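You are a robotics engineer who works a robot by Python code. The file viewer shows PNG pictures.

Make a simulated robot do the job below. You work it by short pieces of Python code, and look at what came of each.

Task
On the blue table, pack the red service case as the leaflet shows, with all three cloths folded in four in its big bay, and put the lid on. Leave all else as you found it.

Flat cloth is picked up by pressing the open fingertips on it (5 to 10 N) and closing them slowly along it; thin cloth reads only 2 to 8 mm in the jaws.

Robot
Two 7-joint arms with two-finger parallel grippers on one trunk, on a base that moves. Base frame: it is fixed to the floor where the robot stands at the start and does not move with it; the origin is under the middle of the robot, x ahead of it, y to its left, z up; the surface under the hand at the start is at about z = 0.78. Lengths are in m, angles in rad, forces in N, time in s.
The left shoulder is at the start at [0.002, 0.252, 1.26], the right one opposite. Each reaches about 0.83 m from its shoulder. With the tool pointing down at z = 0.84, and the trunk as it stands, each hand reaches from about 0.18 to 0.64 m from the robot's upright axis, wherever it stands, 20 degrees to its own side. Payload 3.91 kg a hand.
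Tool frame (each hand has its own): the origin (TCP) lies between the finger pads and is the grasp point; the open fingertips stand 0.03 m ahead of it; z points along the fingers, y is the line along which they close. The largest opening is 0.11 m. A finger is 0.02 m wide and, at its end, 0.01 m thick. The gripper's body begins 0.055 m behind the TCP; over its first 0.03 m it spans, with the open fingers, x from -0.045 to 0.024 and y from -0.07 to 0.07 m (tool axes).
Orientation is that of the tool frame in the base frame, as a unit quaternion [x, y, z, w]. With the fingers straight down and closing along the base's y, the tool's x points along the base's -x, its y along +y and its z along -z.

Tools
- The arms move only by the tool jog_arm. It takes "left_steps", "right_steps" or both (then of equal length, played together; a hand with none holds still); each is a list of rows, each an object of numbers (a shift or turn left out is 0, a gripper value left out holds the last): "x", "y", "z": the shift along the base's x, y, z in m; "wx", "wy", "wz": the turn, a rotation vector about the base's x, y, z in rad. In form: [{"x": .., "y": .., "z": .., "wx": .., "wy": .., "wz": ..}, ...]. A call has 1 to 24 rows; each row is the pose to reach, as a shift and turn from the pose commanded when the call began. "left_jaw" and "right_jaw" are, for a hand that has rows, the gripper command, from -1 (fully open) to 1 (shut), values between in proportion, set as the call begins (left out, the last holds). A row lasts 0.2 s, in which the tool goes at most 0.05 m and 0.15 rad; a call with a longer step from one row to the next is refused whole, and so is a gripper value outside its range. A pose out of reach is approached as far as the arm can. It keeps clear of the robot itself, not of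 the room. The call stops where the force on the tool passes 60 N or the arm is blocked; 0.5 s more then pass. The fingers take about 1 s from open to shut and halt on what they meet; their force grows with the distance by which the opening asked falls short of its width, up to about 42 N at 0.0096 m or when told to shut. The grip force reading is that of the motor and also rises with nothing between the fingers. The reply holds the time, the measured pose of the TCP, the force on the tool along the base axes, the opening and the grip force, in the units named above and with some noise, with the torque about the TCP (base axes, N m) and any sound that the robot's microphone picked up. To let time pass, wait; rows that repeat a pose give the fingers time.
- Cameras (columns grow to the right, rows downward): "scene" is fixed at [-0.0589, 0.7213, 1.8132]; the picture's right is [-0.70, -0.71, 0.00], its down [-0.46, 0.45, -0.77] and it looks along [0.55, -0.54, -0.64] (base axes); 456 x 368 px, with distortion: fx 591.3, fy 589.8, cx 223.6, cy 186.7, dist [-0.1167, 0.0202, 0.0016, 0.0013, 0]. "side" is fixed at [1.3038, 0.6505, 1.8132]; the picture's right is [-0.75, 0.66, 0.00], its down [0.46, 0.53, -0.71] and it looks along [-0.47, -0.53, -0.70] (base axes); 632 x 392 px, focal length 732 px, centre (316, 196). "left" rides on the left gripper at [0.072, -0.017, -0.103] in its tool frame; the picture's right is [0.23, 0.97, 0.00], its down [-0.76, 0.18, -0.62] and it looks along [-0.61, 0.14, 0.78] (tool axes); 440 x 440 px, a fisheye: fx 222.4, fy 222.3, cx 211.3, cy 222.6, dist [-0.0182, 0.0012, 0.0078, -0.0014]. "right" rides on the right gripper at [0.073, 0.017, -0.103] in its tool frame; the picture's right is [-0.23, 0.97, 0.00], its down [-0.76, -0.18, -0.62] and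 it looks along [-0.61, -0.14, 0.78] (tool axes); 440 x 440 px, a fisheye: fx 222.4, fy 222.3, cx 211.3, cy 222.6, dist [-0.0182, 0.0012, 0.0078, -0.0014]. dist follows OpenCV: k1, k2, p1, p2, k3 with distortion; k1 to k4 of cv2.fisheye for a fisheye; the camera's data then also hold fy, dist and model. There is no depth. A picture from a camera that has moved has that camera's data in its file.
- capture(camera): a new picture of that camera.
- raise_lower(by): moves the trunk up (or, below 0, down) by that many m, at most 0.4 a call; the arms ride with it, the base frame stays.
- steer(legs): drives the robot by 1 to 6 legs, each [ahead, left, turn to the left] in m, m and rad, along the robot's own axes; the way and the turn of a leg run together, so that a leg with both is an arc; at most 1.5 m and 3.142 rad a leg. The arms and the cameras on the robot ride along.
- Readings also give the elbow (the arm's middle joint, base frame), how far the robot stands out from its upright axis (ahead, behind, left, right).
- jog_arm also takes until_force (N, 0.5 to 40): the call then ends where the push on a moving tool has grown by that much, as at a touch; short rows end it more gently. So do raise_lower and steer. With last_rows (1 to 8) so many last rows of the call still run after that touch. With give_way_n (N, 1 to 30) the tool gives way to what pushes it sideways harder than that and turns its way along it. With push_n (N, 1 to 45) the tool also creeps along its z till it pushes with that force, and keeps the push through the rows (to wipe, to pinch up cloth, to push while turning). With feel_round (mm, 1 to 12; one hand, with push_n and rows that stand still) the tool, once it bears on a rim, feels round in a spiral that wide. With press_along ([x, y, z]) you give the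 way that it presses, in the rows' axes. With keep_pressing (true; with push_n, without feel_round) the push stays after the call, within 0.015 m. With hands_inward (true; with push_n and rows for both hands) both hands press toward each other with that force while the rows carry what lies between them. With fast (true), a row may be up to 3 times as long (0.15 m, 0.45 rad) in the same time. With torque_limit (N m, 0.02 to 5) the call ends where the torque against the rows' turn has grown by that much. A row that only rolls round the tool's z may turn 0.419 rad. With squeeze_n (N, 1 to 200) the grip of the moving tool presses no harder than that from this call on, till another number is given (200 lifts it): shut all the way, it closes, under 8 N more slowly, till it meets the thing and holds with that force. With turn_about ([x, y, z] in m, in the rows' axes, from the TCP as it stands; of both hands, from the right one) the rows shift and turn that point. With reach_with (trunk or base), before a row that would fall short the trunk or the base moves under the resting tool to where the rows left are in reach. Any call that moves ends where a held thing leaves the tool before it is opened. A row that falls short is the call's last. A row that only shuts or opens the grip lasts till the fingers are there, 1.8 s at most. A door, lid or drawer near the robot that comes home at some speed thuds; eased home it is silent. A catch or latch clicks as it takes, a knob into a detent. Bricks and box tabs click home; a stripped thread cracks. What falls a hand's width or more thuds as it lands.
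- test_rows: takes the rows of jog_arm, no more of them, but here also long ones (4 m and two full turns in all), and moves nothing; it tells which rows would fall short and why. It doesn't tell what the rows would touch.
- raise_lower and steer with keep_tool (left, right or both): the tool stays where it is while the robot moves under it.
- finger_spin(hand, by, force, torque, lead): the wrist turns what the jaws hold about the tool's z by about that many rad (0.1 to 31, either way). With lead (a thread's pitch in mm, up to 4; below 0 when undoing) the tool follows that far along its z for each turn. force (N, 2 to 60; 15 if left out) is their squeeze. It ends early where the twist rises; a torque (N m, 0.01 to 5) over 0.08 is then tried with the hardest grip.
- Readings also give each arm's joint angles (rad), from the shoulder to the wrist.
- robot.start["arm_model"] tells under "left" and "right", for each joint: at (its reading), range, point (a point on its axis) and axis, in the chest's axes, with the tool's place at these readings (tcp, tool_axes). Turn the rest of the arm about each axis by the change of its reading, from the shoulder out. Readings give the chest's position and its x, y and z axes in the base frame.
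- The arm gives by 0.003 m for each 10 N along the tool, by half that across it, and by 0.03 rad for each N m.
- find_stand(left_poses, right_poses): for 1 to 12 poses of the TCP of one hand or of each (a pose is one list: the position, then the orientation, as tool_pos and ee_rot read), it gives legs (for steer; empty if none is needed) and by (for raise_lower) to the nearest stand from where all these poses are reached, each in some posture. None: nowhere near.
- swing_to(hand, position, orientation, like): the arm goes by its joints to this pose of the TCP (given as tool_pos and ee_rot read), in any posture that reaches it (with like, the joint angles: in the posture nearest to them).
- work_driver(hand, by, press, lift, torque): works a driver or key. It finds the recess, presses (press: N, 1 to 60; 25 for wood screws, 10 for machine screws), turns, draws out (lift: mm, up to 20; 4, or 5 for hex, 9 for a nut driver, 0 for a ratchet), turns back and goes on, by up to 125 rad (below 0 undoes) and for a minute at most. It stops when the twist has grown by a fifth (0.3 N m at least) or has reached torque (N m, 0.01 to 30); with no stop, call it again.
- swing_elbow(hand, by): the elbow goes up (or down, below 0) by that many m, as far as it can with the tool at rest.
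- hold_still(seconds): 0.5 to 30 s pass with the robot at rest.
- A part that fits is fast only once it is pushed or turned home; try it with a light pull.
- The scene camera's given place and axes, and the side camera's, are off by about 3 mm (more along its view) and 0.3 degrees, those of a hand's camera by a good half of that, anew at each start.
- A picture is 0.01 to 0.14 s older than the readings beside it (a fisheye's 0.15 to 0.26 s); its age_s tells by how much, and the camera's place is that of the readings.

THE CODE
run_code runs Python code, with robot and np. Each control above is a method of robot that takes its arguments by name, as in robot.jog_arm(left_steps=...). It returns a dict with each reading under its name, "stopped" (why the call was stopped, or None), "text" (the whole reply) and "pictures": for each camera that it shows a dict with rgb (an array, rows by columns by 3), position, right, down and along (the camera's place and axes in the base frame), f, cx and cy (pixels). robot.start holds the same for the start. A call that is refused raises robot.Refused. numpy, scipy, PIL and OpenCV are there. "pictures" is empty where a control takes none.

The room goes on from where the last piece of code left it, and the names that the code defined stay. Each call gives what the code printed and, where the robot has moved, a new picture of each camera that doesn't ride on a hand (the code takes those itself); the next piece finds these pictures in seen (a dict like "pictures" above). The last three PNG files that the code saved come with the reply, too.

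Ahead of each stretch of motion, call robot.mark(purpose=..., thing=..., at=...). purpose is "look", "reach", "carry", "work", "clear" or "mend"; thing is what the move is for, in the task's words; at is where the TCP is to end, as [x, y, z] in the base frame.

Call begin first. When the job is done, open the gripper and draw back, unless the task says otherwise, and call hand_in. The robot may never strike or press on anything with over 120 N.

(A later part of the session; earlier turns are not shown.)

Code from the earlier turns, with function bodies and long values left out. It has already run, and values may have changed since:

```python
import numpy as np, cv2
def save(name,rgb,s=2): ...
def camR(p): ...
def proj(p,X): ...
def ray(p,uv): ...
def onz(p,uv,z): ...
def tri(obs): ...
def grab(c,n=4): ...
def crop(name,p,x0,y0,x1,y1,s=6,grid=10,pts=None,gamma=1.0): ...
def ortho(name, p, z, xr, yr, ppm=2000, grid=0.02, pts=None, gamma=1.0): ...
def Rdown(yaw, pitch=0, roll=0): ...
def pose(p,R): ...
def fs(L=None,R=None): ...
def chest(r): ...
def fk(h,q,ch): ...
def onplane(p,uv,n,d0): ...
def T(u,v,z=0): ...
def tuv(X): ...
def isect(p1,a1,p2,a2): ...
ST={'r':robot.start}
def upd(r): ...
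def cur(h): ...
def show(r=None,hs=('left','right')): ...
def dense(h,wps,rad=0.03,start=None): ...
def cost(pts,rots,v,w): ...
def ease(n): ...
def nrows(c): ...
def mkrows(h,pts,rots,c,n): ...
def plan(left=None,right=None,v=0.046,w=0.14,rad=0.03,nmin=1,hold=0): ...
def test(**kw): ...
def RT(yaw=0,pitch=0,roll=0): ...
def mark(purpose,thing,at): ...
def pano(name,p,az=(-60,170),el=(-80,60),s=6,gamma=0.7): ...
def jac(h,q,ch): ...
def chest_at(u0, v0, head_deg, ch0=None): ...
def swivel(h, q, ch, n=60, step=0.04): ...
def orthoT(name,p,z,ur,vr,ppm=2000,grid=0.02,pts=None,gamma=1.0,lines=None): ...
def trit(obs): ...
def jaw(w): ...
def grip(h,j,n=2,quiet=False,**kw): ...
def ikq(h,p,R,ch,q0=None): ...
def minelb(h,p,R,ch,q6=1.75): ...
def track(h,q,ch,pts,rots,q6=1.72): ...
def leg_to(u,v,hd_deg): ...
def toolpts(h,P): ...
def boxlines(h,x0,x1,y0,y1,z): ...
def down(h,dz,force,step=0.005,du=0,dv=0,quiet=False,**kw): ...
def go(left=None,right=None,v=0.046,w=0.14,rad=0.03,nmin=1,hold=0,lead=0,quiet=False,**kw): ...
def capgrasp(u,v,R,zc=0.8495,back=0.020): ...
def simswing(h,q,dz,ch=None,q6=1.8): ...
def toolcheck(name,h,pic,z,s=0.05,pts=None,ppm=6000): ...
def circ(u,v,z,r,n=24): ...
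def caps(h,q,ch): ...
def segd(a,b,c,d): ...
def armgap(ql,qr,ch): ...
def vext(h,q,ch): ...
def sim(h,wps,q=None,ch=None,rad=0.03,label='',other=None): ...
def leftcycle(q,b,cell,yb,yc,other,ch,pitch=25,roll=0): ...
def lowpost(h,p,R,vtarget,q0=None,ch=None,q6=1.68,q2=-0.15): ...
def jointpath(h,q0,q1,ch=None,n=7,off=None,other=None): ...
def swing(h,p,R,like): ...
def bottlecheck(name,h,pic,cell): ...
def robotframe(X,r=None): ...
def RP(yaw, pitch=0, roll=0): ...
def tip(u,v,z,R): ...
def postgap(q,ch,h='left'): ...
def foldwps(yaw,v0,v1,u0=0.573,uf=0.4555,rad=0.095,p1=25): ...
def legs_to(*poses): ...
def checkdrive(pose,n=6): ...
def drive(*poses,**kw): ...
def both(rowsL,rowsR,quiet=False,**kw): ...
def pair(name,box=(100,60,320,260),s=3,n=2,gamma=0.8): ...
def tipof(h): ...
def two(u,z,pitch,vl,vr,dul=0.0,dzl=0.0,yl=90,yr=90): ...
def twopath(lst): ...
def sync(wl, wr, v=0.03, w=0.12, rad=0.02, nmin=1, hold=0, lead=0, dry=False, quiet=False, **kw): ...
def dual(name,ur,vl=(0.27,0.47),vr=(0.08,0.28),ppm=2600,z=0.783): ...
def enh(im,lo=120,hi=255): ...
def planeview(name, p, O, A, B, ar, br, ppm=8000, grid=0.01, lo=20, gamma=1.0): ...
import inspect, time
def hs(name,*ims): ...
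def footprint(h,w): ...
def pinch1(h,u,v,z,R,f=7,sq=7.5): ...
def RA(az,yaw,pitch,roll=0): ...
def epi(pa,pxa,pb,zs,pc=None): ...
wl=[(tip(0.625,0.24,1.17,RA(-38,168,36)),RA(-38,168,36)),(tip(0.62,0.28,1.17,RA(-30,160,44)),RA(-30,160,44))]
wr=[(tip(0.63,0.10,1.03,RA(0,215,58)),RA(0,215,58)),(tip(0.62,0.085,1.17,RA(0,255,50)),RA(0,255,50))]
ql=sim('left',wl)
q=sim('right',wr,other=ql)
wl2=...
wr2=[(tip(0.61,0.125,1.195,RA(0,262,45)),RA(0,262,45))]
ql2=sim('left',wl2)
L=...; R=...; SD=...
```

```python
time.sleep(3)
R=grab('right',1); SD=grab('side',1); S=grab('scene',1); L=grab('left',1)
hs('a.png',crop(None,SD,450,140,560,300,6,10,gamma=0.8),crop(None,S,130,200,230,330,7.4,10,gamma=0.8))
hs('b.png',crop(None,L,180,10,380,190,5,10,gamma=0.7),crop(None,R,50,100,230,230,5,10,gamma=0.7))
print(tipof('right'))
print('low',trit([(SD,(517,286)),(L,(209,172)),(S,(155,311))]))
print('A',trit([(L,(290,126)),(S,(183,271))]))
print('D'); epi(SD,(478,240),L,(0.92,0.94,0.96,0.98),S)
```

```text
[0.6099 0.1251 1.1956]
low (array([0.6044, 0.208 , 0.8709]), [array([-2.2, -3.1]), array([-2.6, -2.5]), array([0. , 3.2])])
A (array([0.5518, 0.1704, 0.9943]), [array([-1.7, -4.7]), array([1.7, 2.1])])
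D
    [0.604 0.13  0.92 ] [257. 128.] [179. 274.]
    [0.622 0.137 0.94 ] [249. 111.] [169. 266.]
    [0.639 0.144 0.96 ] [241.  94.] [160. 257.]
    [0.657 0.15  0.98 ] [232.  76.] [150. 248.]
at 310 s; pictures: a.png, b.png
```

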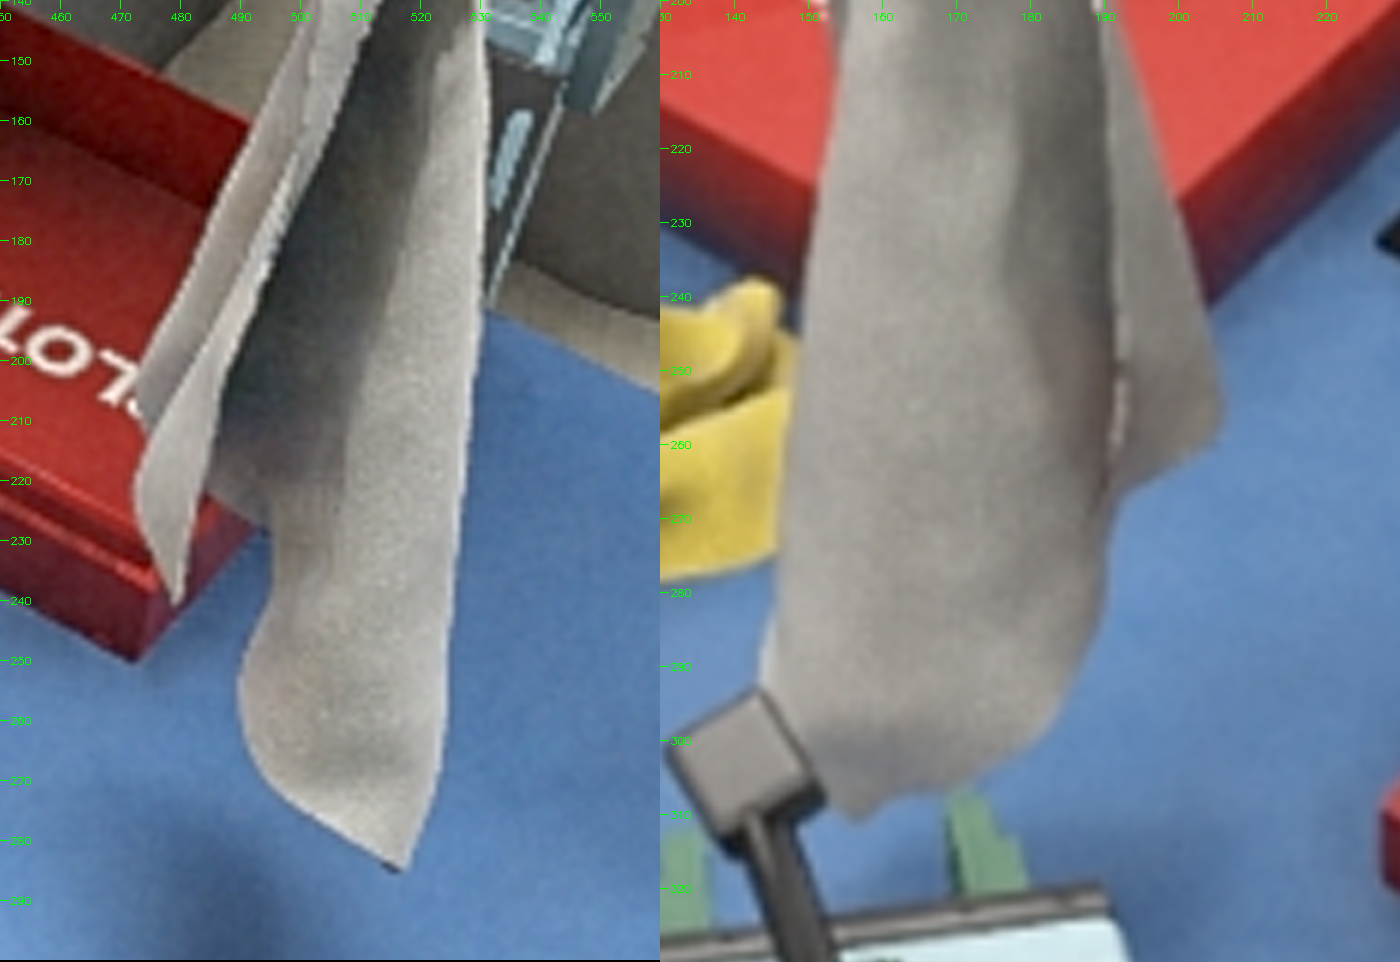

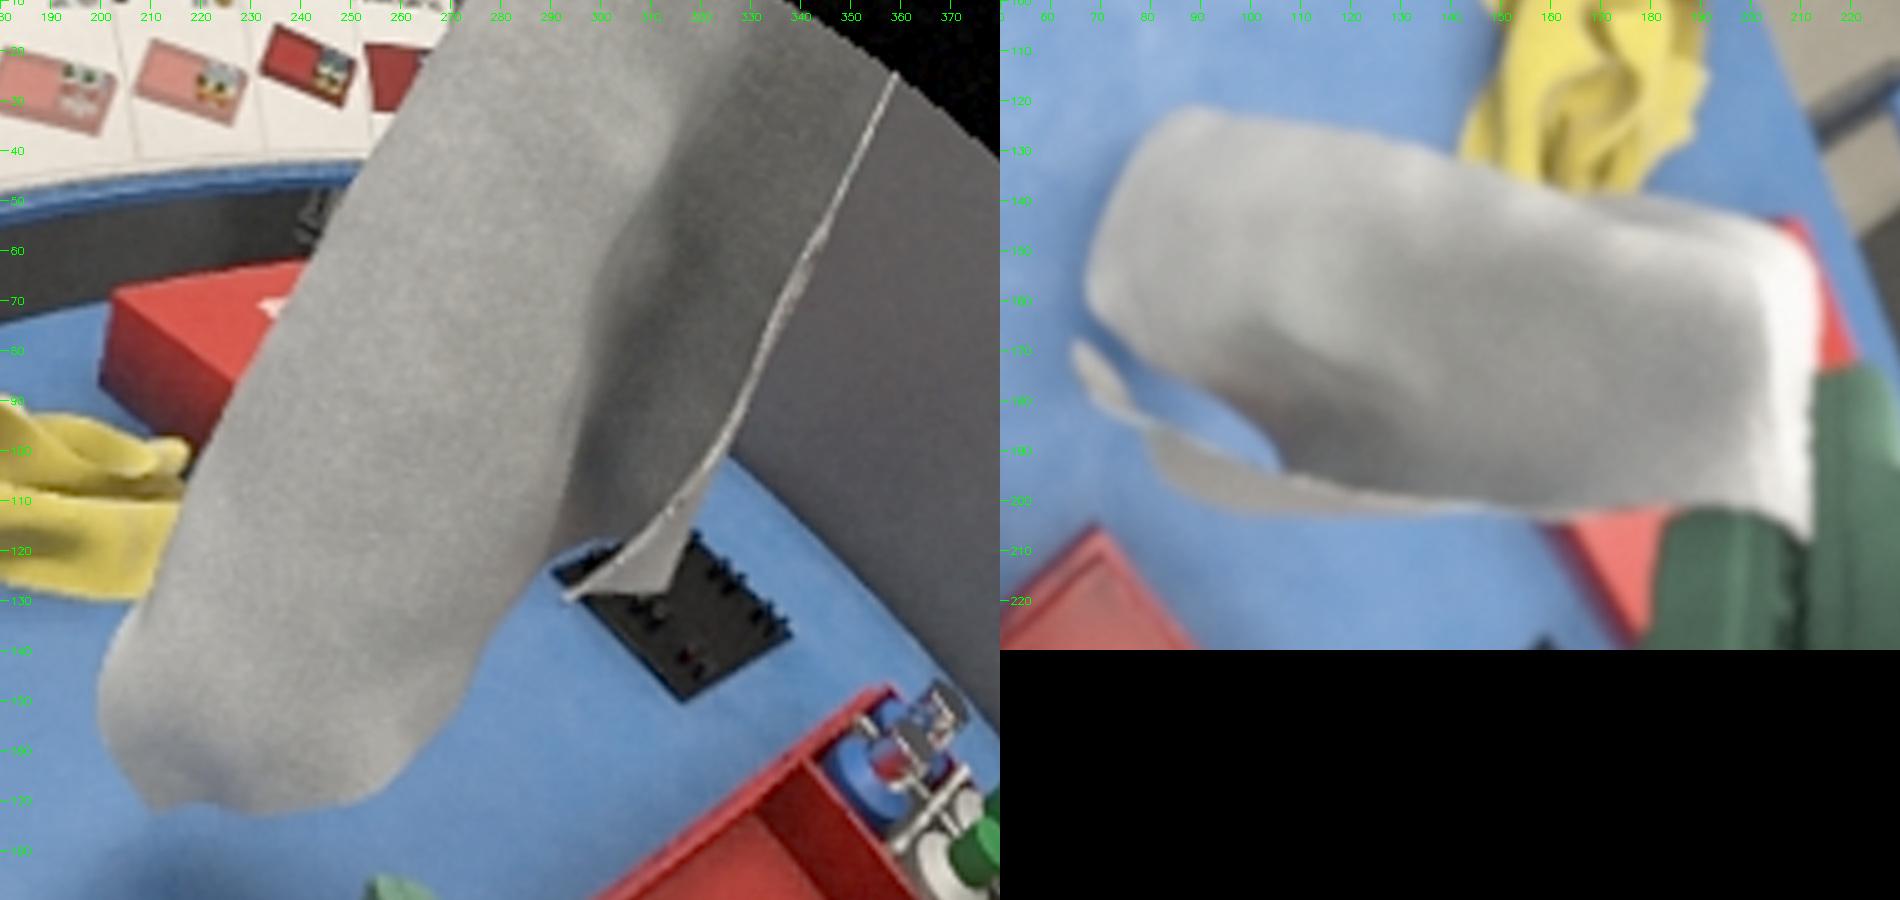

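```python
print('A',trit([(L,(293,130)),(R,(65,169))]), trit([(L,(293,130)),(R,(65,169)),(S,(188,270))]))
print('A2',trit([(L,(314,128)),(S,(205.5,258))]), trit([(L,(314,128)),(R,(88,199))]))
print(tuv(L['position']))
print('edge'); epi(L,(323,101),R,(0.97,0.99,1.01,1.03),S)
print('flute'); epi(L,(280,133),R,(0.9,0.92,0.94,0.96,0.98),S)
```

```text
A (array([0.545 , 0.1736, 0.992 ]), [array([-2.6, -1.8]), array([-1.2,  1.9])]) (array([0.5455, 0.1714, 0.997 ]), [array([ 0.4, -6.2]), array([0.2, 3.1]), array([-1.1,  3.9])])
A2 (array([0.5494, 0.1056, 0.9744]), [array([-1.2, -4.5]), array([1.7, 2.5])]) (array([0.5471, 0.1146, 0.9752]), [array([-3.1, -2.3]), array([-1.7,  2.6])])
[0.4771 0.3477 1.1166]
edge
    [0.582 0.019 0.97 ] [135. 231.] [220. 230.]
    [0.568 0.064 0.99 ] [118. 220.] [213. 239.]
    [0.553 0.109 1.01 ] [ 96. 206.] [204. 248.]
    [0.539 0.154 1.03 ] [ 71. 188.] [195. 257.]
flute
    [0.594 0.076 0.9  ] [110. 195.] [200. 267.]
    [0.583 0.101 0.92 ] [101. 190.] [196. 270.]
    [0.572 0.126 0.94 ] [ 91. 183.] [192. 273.]
    [0.562 0.151 0.96 ] [ 79. 175.] [188. 277.]
    [0.551 0.176 0.98 ] [ 66. 167.] [183. 280.]
at 310 s; pictures: none, as the robot has not moved
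```

```python
RL=RA(-68,180,76)
wl=[(tip(0.528,0.215,1.008,RL),RL),(tip(0.548,0.146,0.998,RL),RL)]
ql=sim('left',wl)
mark('mend','white cloth',wl[-1][0])
if test(left=wl):
    go(left=wl,v=0.025,left_jaw=jaw(0.036))
    L=grab('left',1); R=grab('right',1); SD=grab('side',1)
    hs('a.png',crop(None,L,130,80,300,250,5,10,gamma=0.7),crop(None,R,20,110,190,280,5,10,gamma=0.7))
```

```text
left elb v[0.343,0.384] u[0.12,0.17] zmin 0.94 end [0.173 0.343 0.961] err 0.0000 mg j2 0.31 gap 0.125 vext[0.120,0.475] q [ 0.48 -0.09 -0.19  1.59  1.17 -1.33  2.06]
7 rows: every row is in reach
t 311.7 stopped: None | base [0.0579, 0.1132, 0.367] chest [0.0405, 0.1051, 1.2628] trunk [-0.515, 0.0]
  left uvz [0.5383 0.1731 1.0048] zdir [ 0.363 -0.9   -0.243] yaw 111.9 F [ 0.1 -0.   0. ] w 0.036 gf 0.1 elb [0.174 0.345 0.962] q [ 0.48 -0.09 -0.2   1.58  1.18 -1.32  2.05]
  >> left joints allow a turn about the tool's z of: [5.061, -0.873]
  >> stops so far: 2
at 312 s; pictures: scene, side, a.png
```

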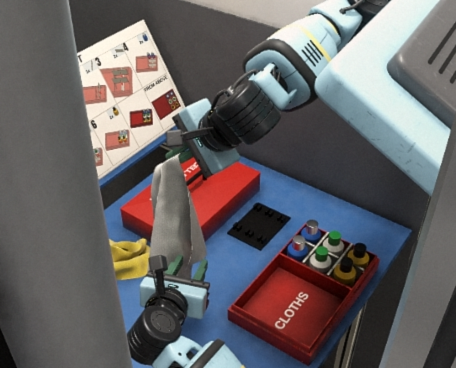

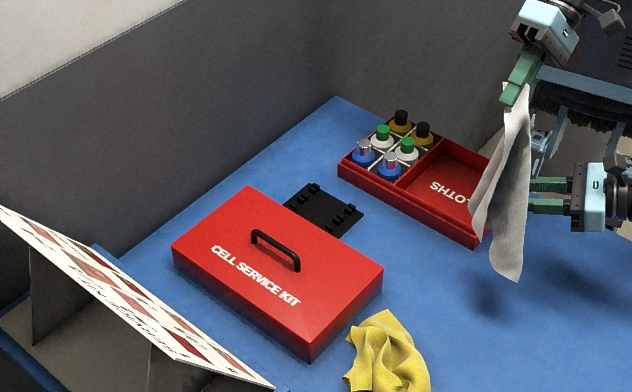

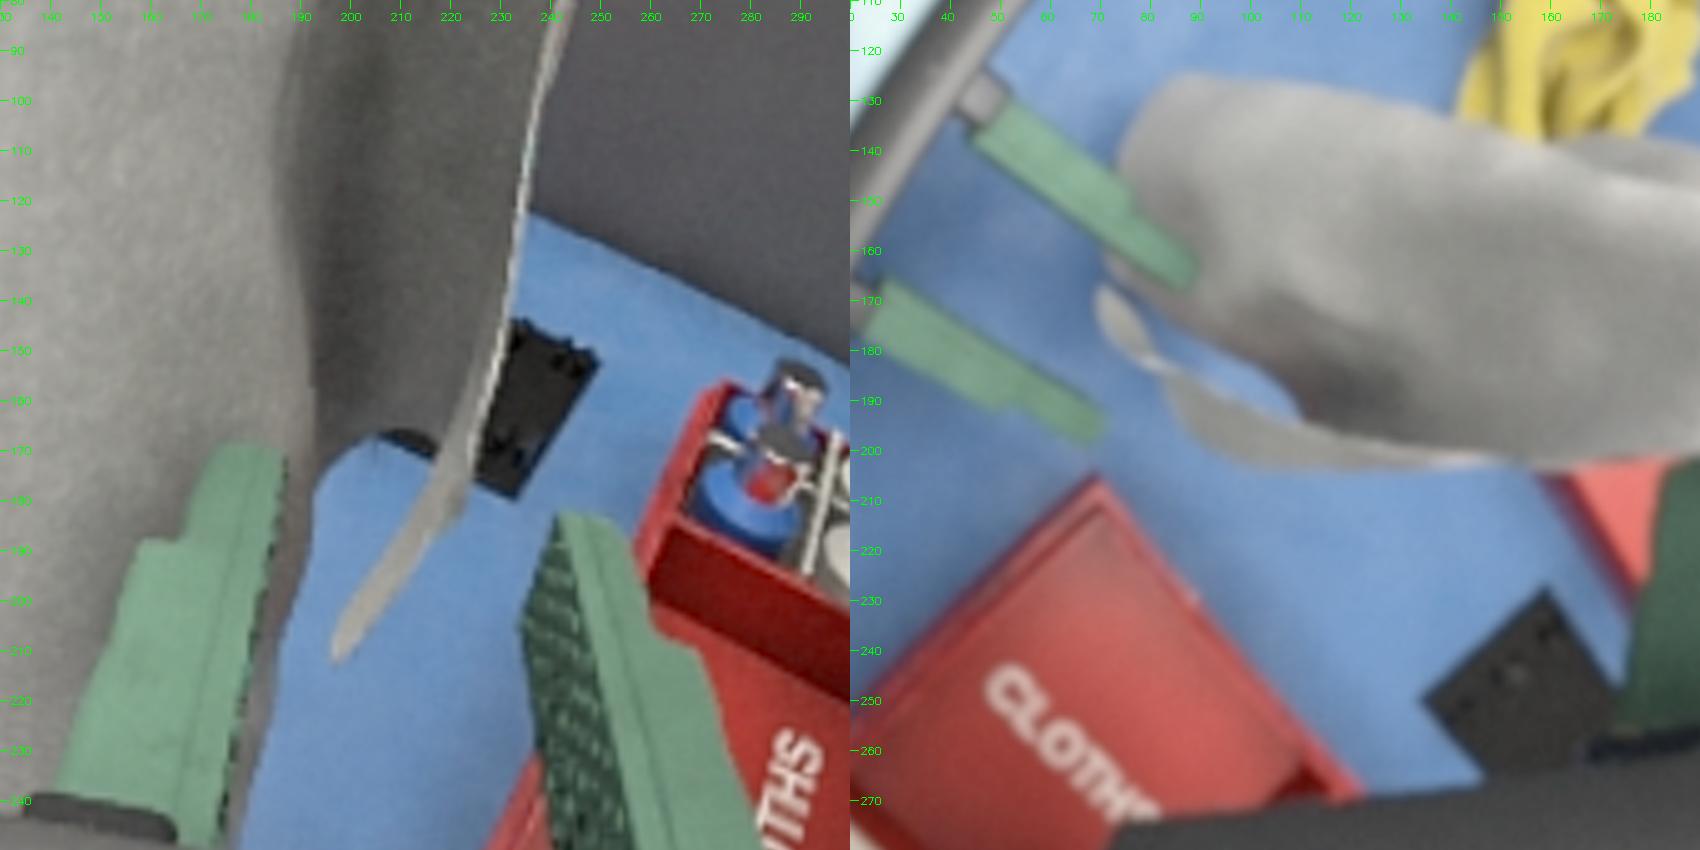

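```python
def intool(h,X):
    p,Rr=cur(h); return np.round(Rr.inv().apply(X-p),4)
X,res=tri([(L,(197,212)),(R,(70,167))]); print(tuv(X),res,intool('left',X))
for px in ((212,190),(222,182)):
    print(px); 
    for z in (0.96,0.97,0.98,0.99,1.0,1.01):
        X=onz(L,[px],z)[0]; print('  ',np.round(tuv(X),3),np.round(proj(R,X)[0]),intool('left',X))
print('fingertips in right cam',proj(R,np.array([cur('left')[0]+cur('left')[1].apply([0.01,s*0.023,0.03]) for s in (1,-1)])))
```

```text
[0.5508 0.1719 0.9949] [array([-6.3, -2.2]), array([-2. ,  2.4])] [-0.0082 -0.0111  0.0081]
(212, 190)
   [0.555 0.112 0.96 ] [ 90. 198.] [-0.028   0.0073  0.0725]
   [0.553 0.122 0.97 ] [ 86. 195.] [-0.0208  0.0056  0.0599]
   [0.551 0.132 0.98 ] [ 82. 191.] [-0.0137  0.0038  0.0473]
   [0.548 0.143 0.99 ] [ 78. 187.] [-0.0066  0.0021  0.0346]
   [0.546 0.153 1.   ] [ 73. 183.] [0.0006 0.0004 0.022 ]
   [0.544 0.163 1.01 ] [ 68. 178.] [ 0.0077 -0.0014  0.0094]
(222, 182)
   [0.552 0.095 0.96 ] [ 94. 208.] [-0.0246  0.0165  0.0859]
   [0.55  0.107 0.97 ] [ 90. 204.] [-0.0177  0.0141  0.0723]
   [0.548 0.118 0.98 ] [ 86. 200.] [-0.0108  0.0117  0.0587]
   [0.546 0.13  0.99 ] [ 81. 196.] [-0.0039  0.0093  0.0452]
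   [0.544 0.141 1.   ] [ 76. 191.] [0.003  0.0069 0.0316]
   [0.541 0.153 1.01 ] [ 71. 186.] [0.0099 0.0045 0.018 ]
fingertips in right cam [[ 71.2053 202.3375]
 [ 88.8168 171.9691]]
at 312 s; pictures: none, as the robot has not moved
```

```python
p,Rl=cur('left')
go(left=[(p+Rl.apply([0,0.002,0.009]),Rl)],v=0.02,quiet=True)
grip('left',1.0,n=2,squeeze_n=15)
print(tipof('left'),tipof('right'),np.linalg.norm(tipof('left')-tipof('right')))
L=grab('left',1); R=grab('right',1)
hs('a.png',crop(None,L,130,80,300,250,5,10,gamma=0.7),crop(None,R,20,110,230,280,5,10,gamma=0.7))
RLc=RP(90,38,-8); RRc=RP(270,38,8)
wl=[(tip(0.57,0.27,1.02,RA(-40,150,58)),RA(-40,150,58)),(tip(0.635,0.385,1.07,RLc),RLc)]
wr=[(tip(0.62,0.145,1.15,RP(265,42,3)),RP(265,42,3)),(tip(0.635,0.17,1.07,RRc),RRc)]
ql=sim('left',wl); q=sim('right',wr,other=ql); print(armgap(ql,q,chest(ST['r'])))
sync(wl,wr,dry=True)
```

```text
t 317.2 stopped: None | base [0.0579, 0.1132, 0.367] chest [0.0404, 0.1051, 1.2628] trunk [-0.515, 0.0]
  left uvz [0.5393 0.1645 1.0028] zdir [ 0.363 -0.9   -0.243] yaw 111.9 F [0.2 0.2 0. ] w 0.0019 gf 17.0 elb [0.174 0.34  0.962] q [ 0.48 -0.1  -0.21  1.58  1.16 -1.31  2.05]
  >> left joints allow a turn about the tool's z of: [5.061, -0.698]
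  >> stops so far: 2
[0.5502 0.1375 0.9955] [0.61   0.1249 1.1952] 0.20885446742397878
 left elb v[0.340,0.484] u[0.17,0.26] zmin 0.96 end [0.258 0.484 1.064] err 0.0000 mg j2 0.30 gap 0.110 vext[0.111,0.549] q [ 0.95  0.29 -0.44  1.64  0.56 -1.59  1.95]
 right elb v[-0.176,-0.145] u[0.43,0.45] zmin 1.33 end [ 0.454 -0.145  1.334] err 0.0000 mg j7 0.12 gap 0.041 vext[-0.241,0.257] q [ 1.95  0.29 -1.96  1.68  1.08 -1.17 -2.88]
0.04117002398811356
13 rows every row is in reach
at 317 s; pictures: scene, side, a.png
```

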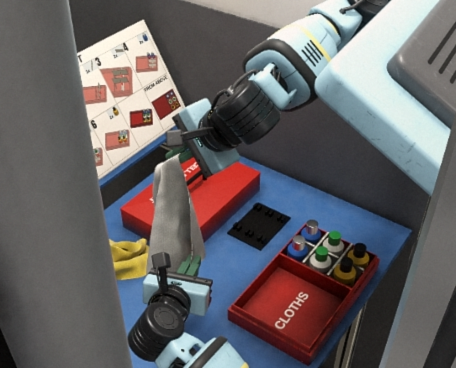

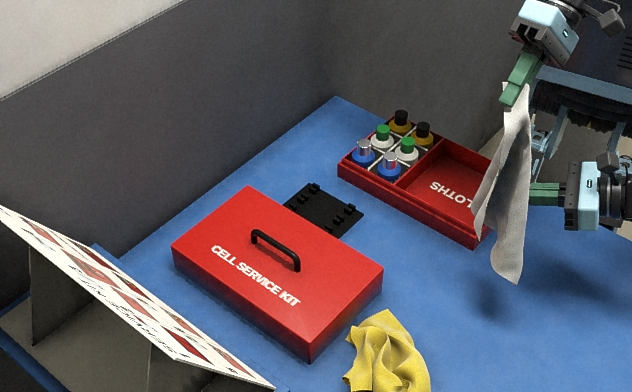

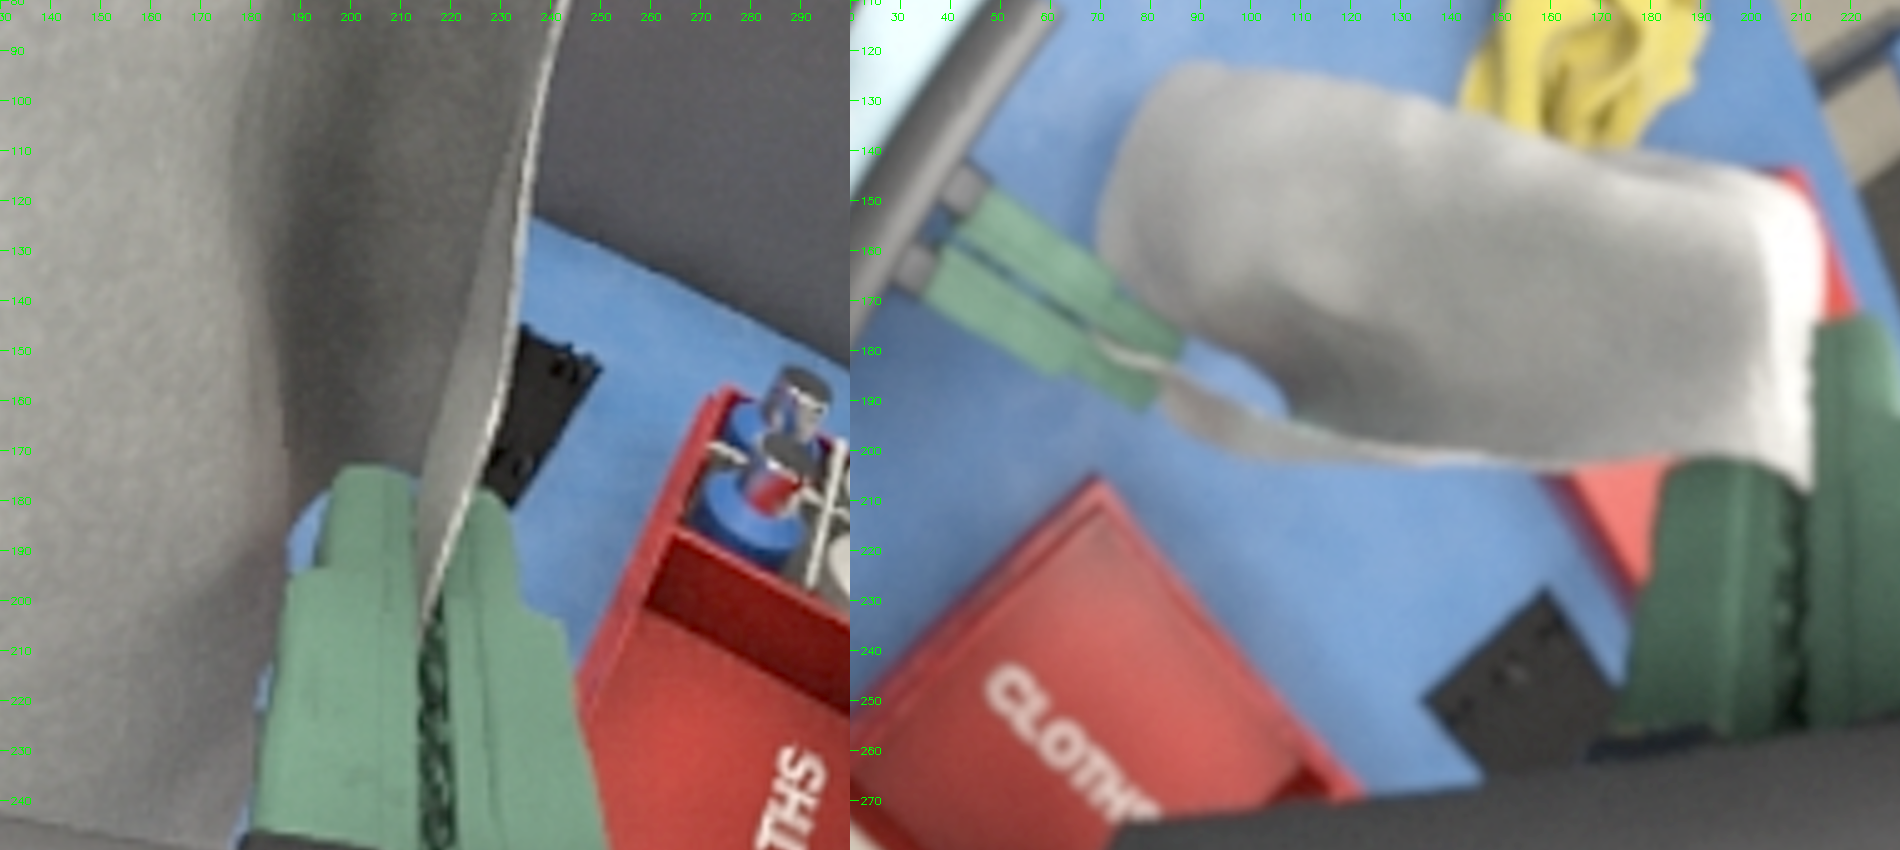

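```python
RLc=RP(90,36,0); RRc=RP(270,36,10)
wl=[(tip(0.575,0.27,1.03,RA(-35,145,55)),RA(-35,145,55)),(tip(0.645,0.385,1.075,RLc),RLc)]
wr=[(tip(0.62,0.135,1.16,RP(265,42,4)),RP(265,42,4)),(tip(0.645,0.15,1.075,RRc),RRc)]
ql=sim('left',wl); q=sim('right',wr,other=ql); print(armgap(ql,q,chest(ST['r'])))
mark('mend','white cloth',wl[-1][0])
r=sync(wl,wr,v=0.03)
time.sleep(2)
L=grab('left',1); R=grab('right',1); SD=grab('side',1)
hs('a.png',crop(None,L,100,0,400,260,3,20,gamma=0.7),crop(None,R,20,0,320,260,3,20,gamma=0.7))
crop('b.png',SD,440,130,632,392,4,10)
```

```text
left elb v[0.340,0.478] u[0.17,0.28] zmin 0.96 end [0.275 0.478 1.083] err 0.0000 mg j2 0.30 gap 0.096 vext[0.111,0.543] q [ 1.03  0.27 -0.52  1.58  0.49 -1.64  1.92]
 right elb v[-0.176,-0.171] u[0.43,0.45] zmin 1.33 end [ 0.453 -0.171  1.334] err 0.0000 mg j7 0.06 gap 0.050 vext[-0.241,0.232] q [ 1.95  0.36 -1.94  1.69  1.11 -1.13 -2.94]
0.05041242445088477
14 rows every row is in reach
t 320.5 stopped: None | base [0.0579, 0.1132, 0.367] chest [0.0406, 0.1051, 1.2627] trunk [-0.515, 0.0]
  left uvz [0.627  0.384  1.0999] zdir [ 0.585 -0.002 -0.811] yaw 90.1 F [-0.5 -2.3  0.2] w 0.0019 gf 16.7 elb [0.276 0.477 1.083] q [ 1.04  0.27 -0.52  1.58  0.49 -1.65  1.92]
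  right uvz [0.6272 0.1456 1.0985] zdir [ 0.591  0.146 -0.794] yaw -97.1 F [-0.3  1.9 -0.2] w 0.0019 gf 16.4 elb [ 0.453 -0.172  1.335] q [ 1.96  0.37 -1.95  1.7   1.11 -1.12 -2.94]
  >> left joints allow a turn about the tool's z of: [5.411, -1.571]
  >> right joints allow a turn about the tool's z of: [6.283, -0.175]
  >> stops so far: 2
at 322 s; pictures: scene, side, a.png, b.png
```

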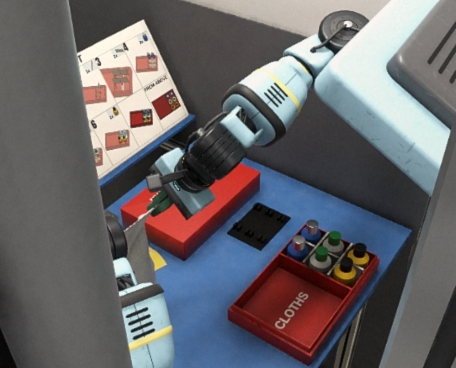

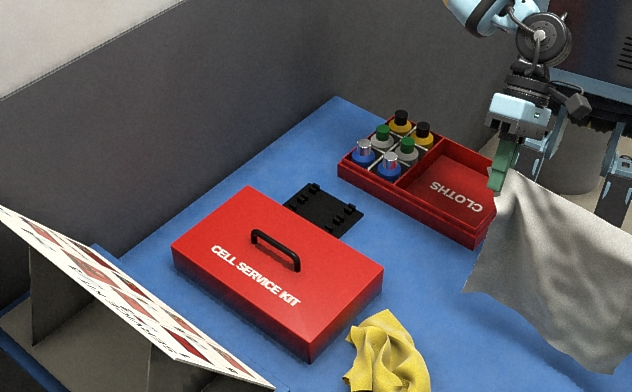

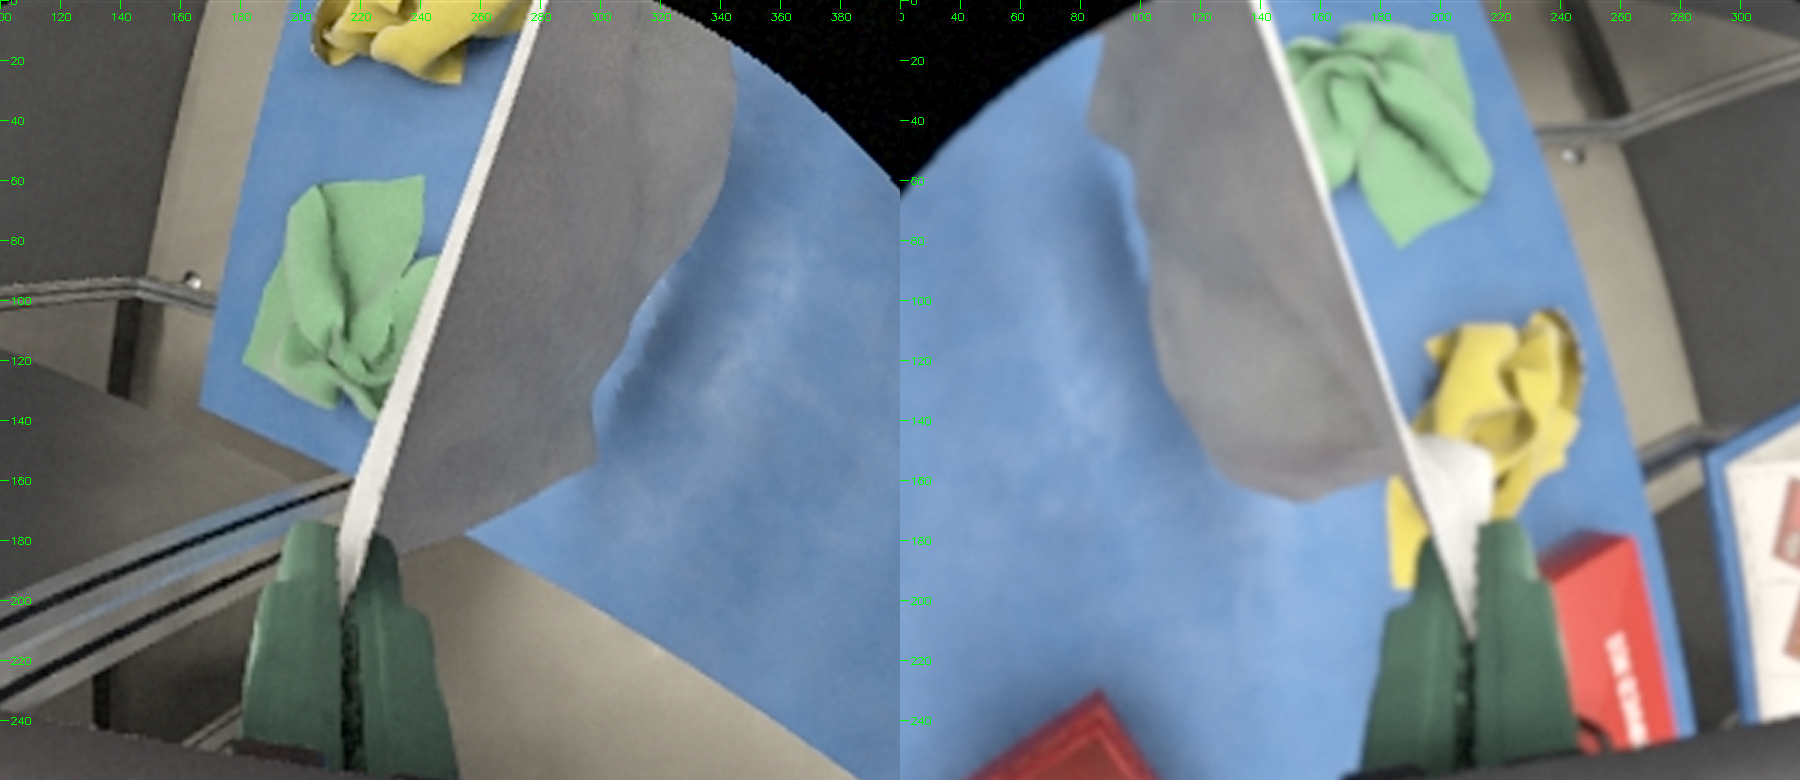

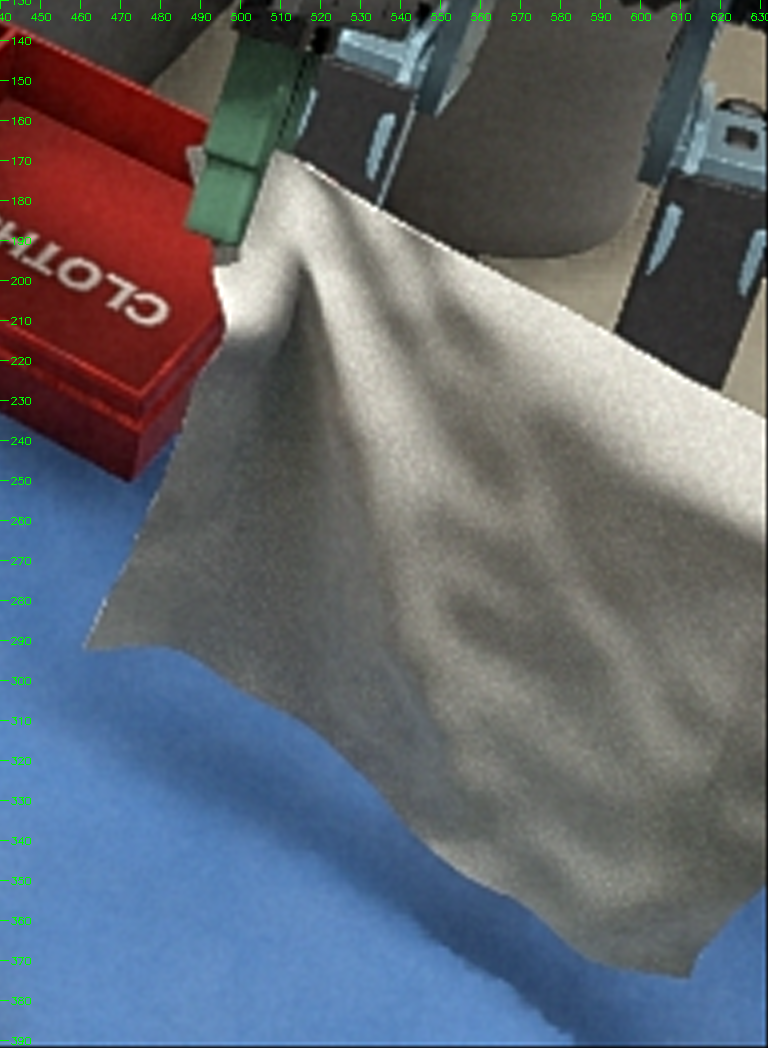

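```python
print('BL',trit([(SD,(612,374)),(L,(298,155))]))
epi(SD,(461,292),R,(0.81,0.83,0.85))
ch=chest(ST['r'])
def pairwp(u,z,p,vl,vr,yl=90,yr=270,rl=0,rr=10):
    A=RP(yl,p,rl); B=RP(yr,p,rr); return (tip(u,vl,z,A),A),(tip(u,vr,z,B),B)
def pairpath(lst,**kw):
    a=[pairwp(*x,**kw) for x in lst]; return [x[0] for x in a],[x[1] for x in a]
wl,wr=pairpath([(0.645,1.035,36,0.384,0.152),(0.61,1.015,36,0.384,0.152),(0.385,0.803,32,0.384,0.152),(0.372,0.794,32,0.384,0.152)])
for dz in (0,-0.04,-0.05):
    q0=simswing('left',ST['r']['left_joint angles'],dz) if dz else ST['r']['left_joint angles']
    ql=sim('left',wl,q=q0); print(postgap(ql,ch))
q=sim('right',wr,other=ql); print(armgap(ql,q,ch))
```

```text
BL (array([0.6369, 0.3979, 0.8327]), [array([-1.4, -0.3]), array([-0.2,  1.2])])
    [0.631 0.132 0.81 ] [130. 182.] 
    [0.646 0.138 0.83 ] [138. 176.] 
    [0.661 0.144 0.85 ] [147. 169.] 
 left elb v[0.477,0.529] u[-0.02,0.28] zmin 0.98 end [-0.017  0.529  0.982] err 0.0000 mg j6 0.36 gap 0.050 vext[0.281,0.594] q [ 0.02  0.64 -0.55  2.12  0.17 -1.17  2.15]
-0.05055293842952993
 swing -> [0.283 0.384 1.052] [ 0.93 -0.04 -0.15  1.58  0.11 -1.76  1.58]
 left elb v[0.375,0.384] u[-0.05,0.28] zmin 0.93 end [-0.05   0.375  0.936] err 0.0000 mg j6 0.25 gap 0.050 vext[0.281,0.449] q [-0.17  0.14 -0.13  2.12  0.11 -1.26  1.55]
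0.06201158511896132
 swing -> [0.283 0.384 1.052] [ 0.93 -0.04 -0.15  1.58  0.11 -1.76  1.58]
 left elb v[0.375,0.384] u[-0.05,0.28] zmin 0.93 end [-0.05   0.375  0.936] err 0.0000 mg j6 0.25 gap 0.050 vext[0.281,0.449] q [-0.17  0.14 -0.13  2.12  0.11 -1.26  1.55]
0.06201158511896132
 right elb v[-0.172,-0.085] u[0.43,0.46] zmin 1.13 end [ 0.43  -0.085  1.13 ] err 0.0000 mg j7 0.06 gap 0.048 vext[-0.237,0.234] q [ 1.35  0.08 -2.25  1.96  0.42 -1.45 -2.15]
0.04836607088394311
at 322 s; pictures: none, as the robot has not moved
```

```python
mark('mend','white cloth',tip(0.378,0.384,0.794,RP(90,32)))
r=upd(robot.swing_elbow(hand='left',by=-0.035)); show(r,['left'])
wl,wr=pairpath([(0.645,1.03,36,0.384,0.152),(0.61,1.011,36,0.384,0.152),(0.392,0.804,32,0.384,0.152),(0.378,0.795,32,0.384,0.152)])
ql=sim('left',wl); pg=postgap(ql,chest(ST['r'])); print(pg)
if pg>0.03:
    r=sync(wl,wr,v=0.026,rad=0.015)
    L=grab('left',2); R=grab('right',2); SD=grab('side',2)
    a=orthoT(None,L,0.781,(0.31,0.67),(0.2,0.46),2500,0.02); b=orthoT(None,R,0.781,(0.31,0.67),(0.08,0.34),2500,0.02)
    hs('a.png',a,b); crop('b.png',SD,440,160,632,392,4,10)
```

```text
t 322.8 stopped: None | base [0.0579, 0.1132, 0.367] chest [0.0404, 0.1053, 1.2628] trunk [-0.515, 0.0]
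  left uvz [0.6268 0.3848 1.0989] zdir [ 0.587 -0.001 -0.809] yaw 90.4 F [ 0.  -2.2  0.1] w 0.0019 gf 17.5 elb [0.28  0.399 1.053] q [ 0.93  0.01 -0.2   1.58  0.17 -1.74  1.64]
  >> stops so far: 2
 left elb v[0.398,0.401] u[-0.04,0.28] zmin 0.93 end [-0.044  0.398  0.937] err 0.0000 mg j6 0.26 gap 0.051 vext[0.281,0.466] q [-0.14  0.21 -0.18  2.11  0.12 -1.25  1.63]
0.04672667106551062
17 rows every row is in reach
t 326.9 stopped: None | base [0.0579, 0.1132, 0.367] chest [0.0398, 0.105, 1.2631] trunk [-0.515, 0.0]
  left uvz [0.3623 0.3837 0.8209] zdir [ 0.531  0.002 -0.848] yaw 89.9 F [ 0.1 -1.1  0.2] w 0.0019 gf 17.0 elb [-0.044  0.396  0.937] q [-0.14  0.2  -0.18  2.11  0.11 -1.25  1.62]
  right uvz [0.3621 0.1468 0.8205] zdir [ 0.531  0.145 -0.835] yaw -96.1 F [-0.3  0.6 -0.1] w 0.0019 gf 16.0 elb [ 0.43  -0.088  1.132] q [ 1.35  0.09 -2.25  1.95  0.42 -1.44 -2.16]
  >> left joints allow a turn about the tool's z of: [6.283, -0.698]
  >> right joints allow a turn about the tool's z of: [4.189, -1.222]
  >> stops so far: 2
at 327 s; pictures: scene, side, a.png, b.png
```

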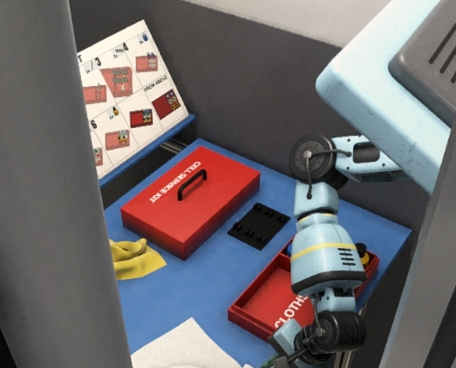

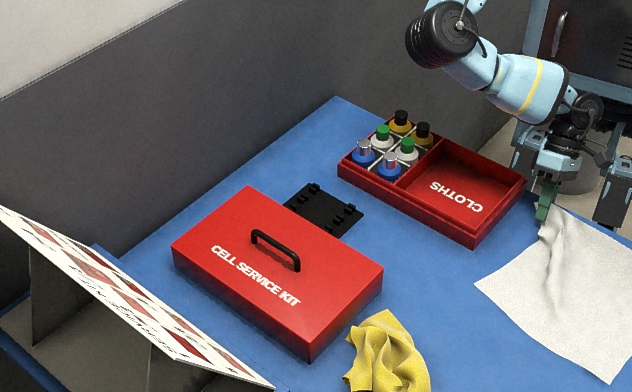

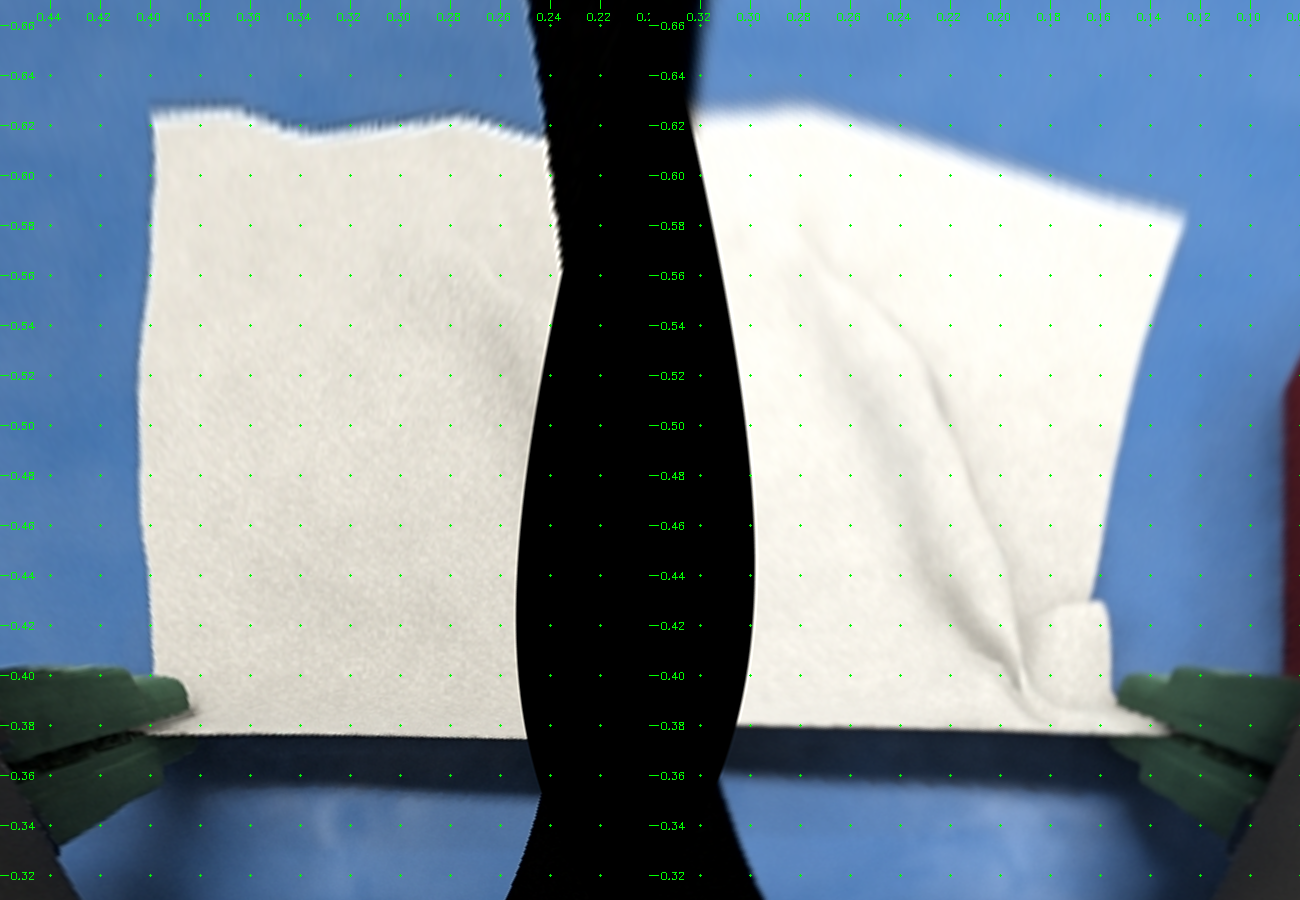

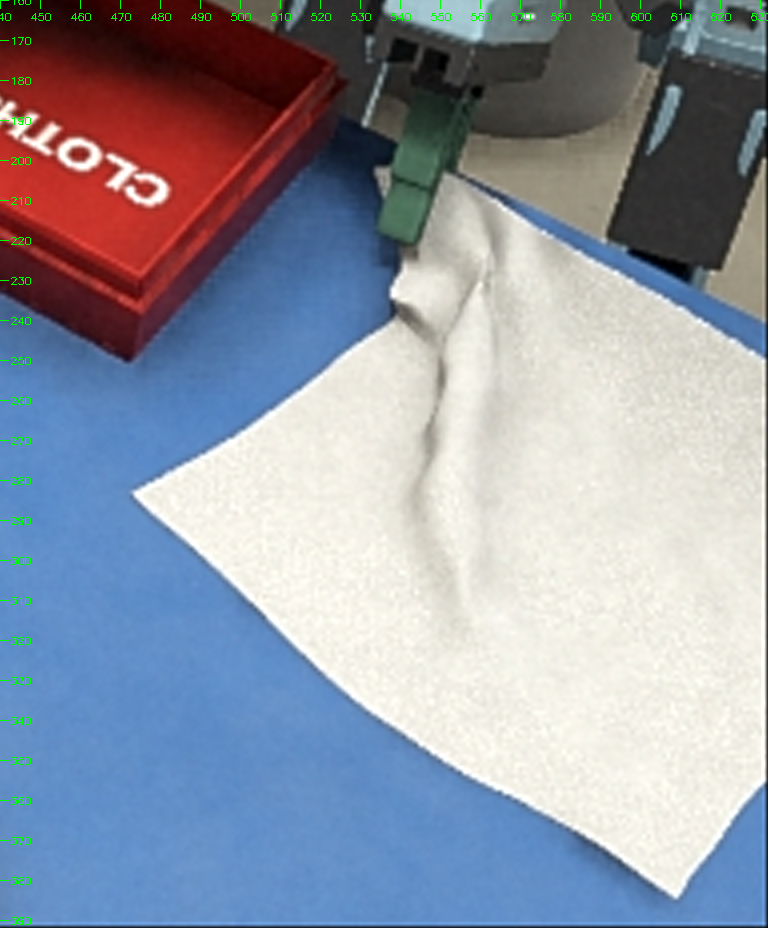

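```python
RLp=RP(90,0,-5); RRp=RP(270,0,6)
wl=[(tip(0.355,0.386,0.83,RP(90,30,0)),RP(90,30,0)),(tip(0.41,0.383,0.85,RP(90,12,-3)),RP(90,12,-3)),(tip(0.485,0.378,0.825,RLp),RLp)]
wr=[(tip(0.355,0.147,0.83,RP(270,30,10)),RP(270,30,10)),(tip(0.41,0.15,0.85,RP(270,12,8)),RP(270,12,8)),(tip(0.472,0.155,0.825,RRp),RRp)]
ql=sim('left',wl); q=sim('right',wr,other=ql); print(armgap(ql,q,chest(ST['r'])))
mark('reach','white cloth',tip(0.485,0.378,0.78,RLp))
r=sync(wl,wr,v=0.028,rad=0.02,left_jaw=jaw(0.062),right_jaw=jaw(0.062),squeeze_n=200)
L=grab('left',2); R=grab('right',2); SD=grab('side',2)
a=orthoT(None,L,0.781,(0.31,0.67),(0.2,0.46),2500,0.02); b=orthoT(None,R,0.781,(0.31,0.67),(0.08,0.34),2500,0.02)
hs('a.png',a,b); crop('b.png',SD,440,160,632,392,4,10)
```

```text
left elb v[0.396,0.493] u[-0.05,0.19] zmin 0.93 end [0.19  0.475 1.   ] err 0.0001 mg j6 0.21 gap 0.049 vext[0.281,0.557] q [ 0.66  0.32 -0.57  1.49  0.63 -1.77  1.9 ]
 right elb v[-0.143,-0.089] u[0.43,0.46] zmin 1.13 end [ 0.458 -0.094  1.256] err 0.0106 mg j7 0.00 gap 0.048 vext[-0.210,0.242] q [ 1.73  0.12 -2.34  1.63  1.56 -0.71 -3.  ]
0.04890179452191107
9 rows every row is in reach
t 329.8 stopped: None | base [0.0579, 0.1132, 0.367] chest [0.0396, 0.105, 1.2631] trunk [-0.515, 0.0]
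  left uvz [0.4849 0.3804 0.8546] zdir [ 0.    -0.087 -0.996] yaw 90.0 F [ 0.1 -0.5  0.2] w 0.0623 gf 0.1 elb [0.184 0.399 0.973] q [ 0.56  0.07 -0.22  1.48  0.26 -1.9   1.62]
  right uvz [0.4706 0.1513 0.8561] zdir [ 0.017  0.11  -0.994] yaw -90.8 F [-0.5 -0.3 -0.1] w 0.0617 gf 0.0 elb [ 0.459 -0.107  1.242] q [ 1.69  0.16 -2.26  1.61  1.5  -0.77 -3.01]
  >> left joints allow a turn about the tool's z of: [5.236, -1.396]
  >> right joints allow a turn about the tool's z of: [6.109, 0.0]
  >> stops so far: 2
at 330 s; pictures: scene, side, a.png, b.png
```

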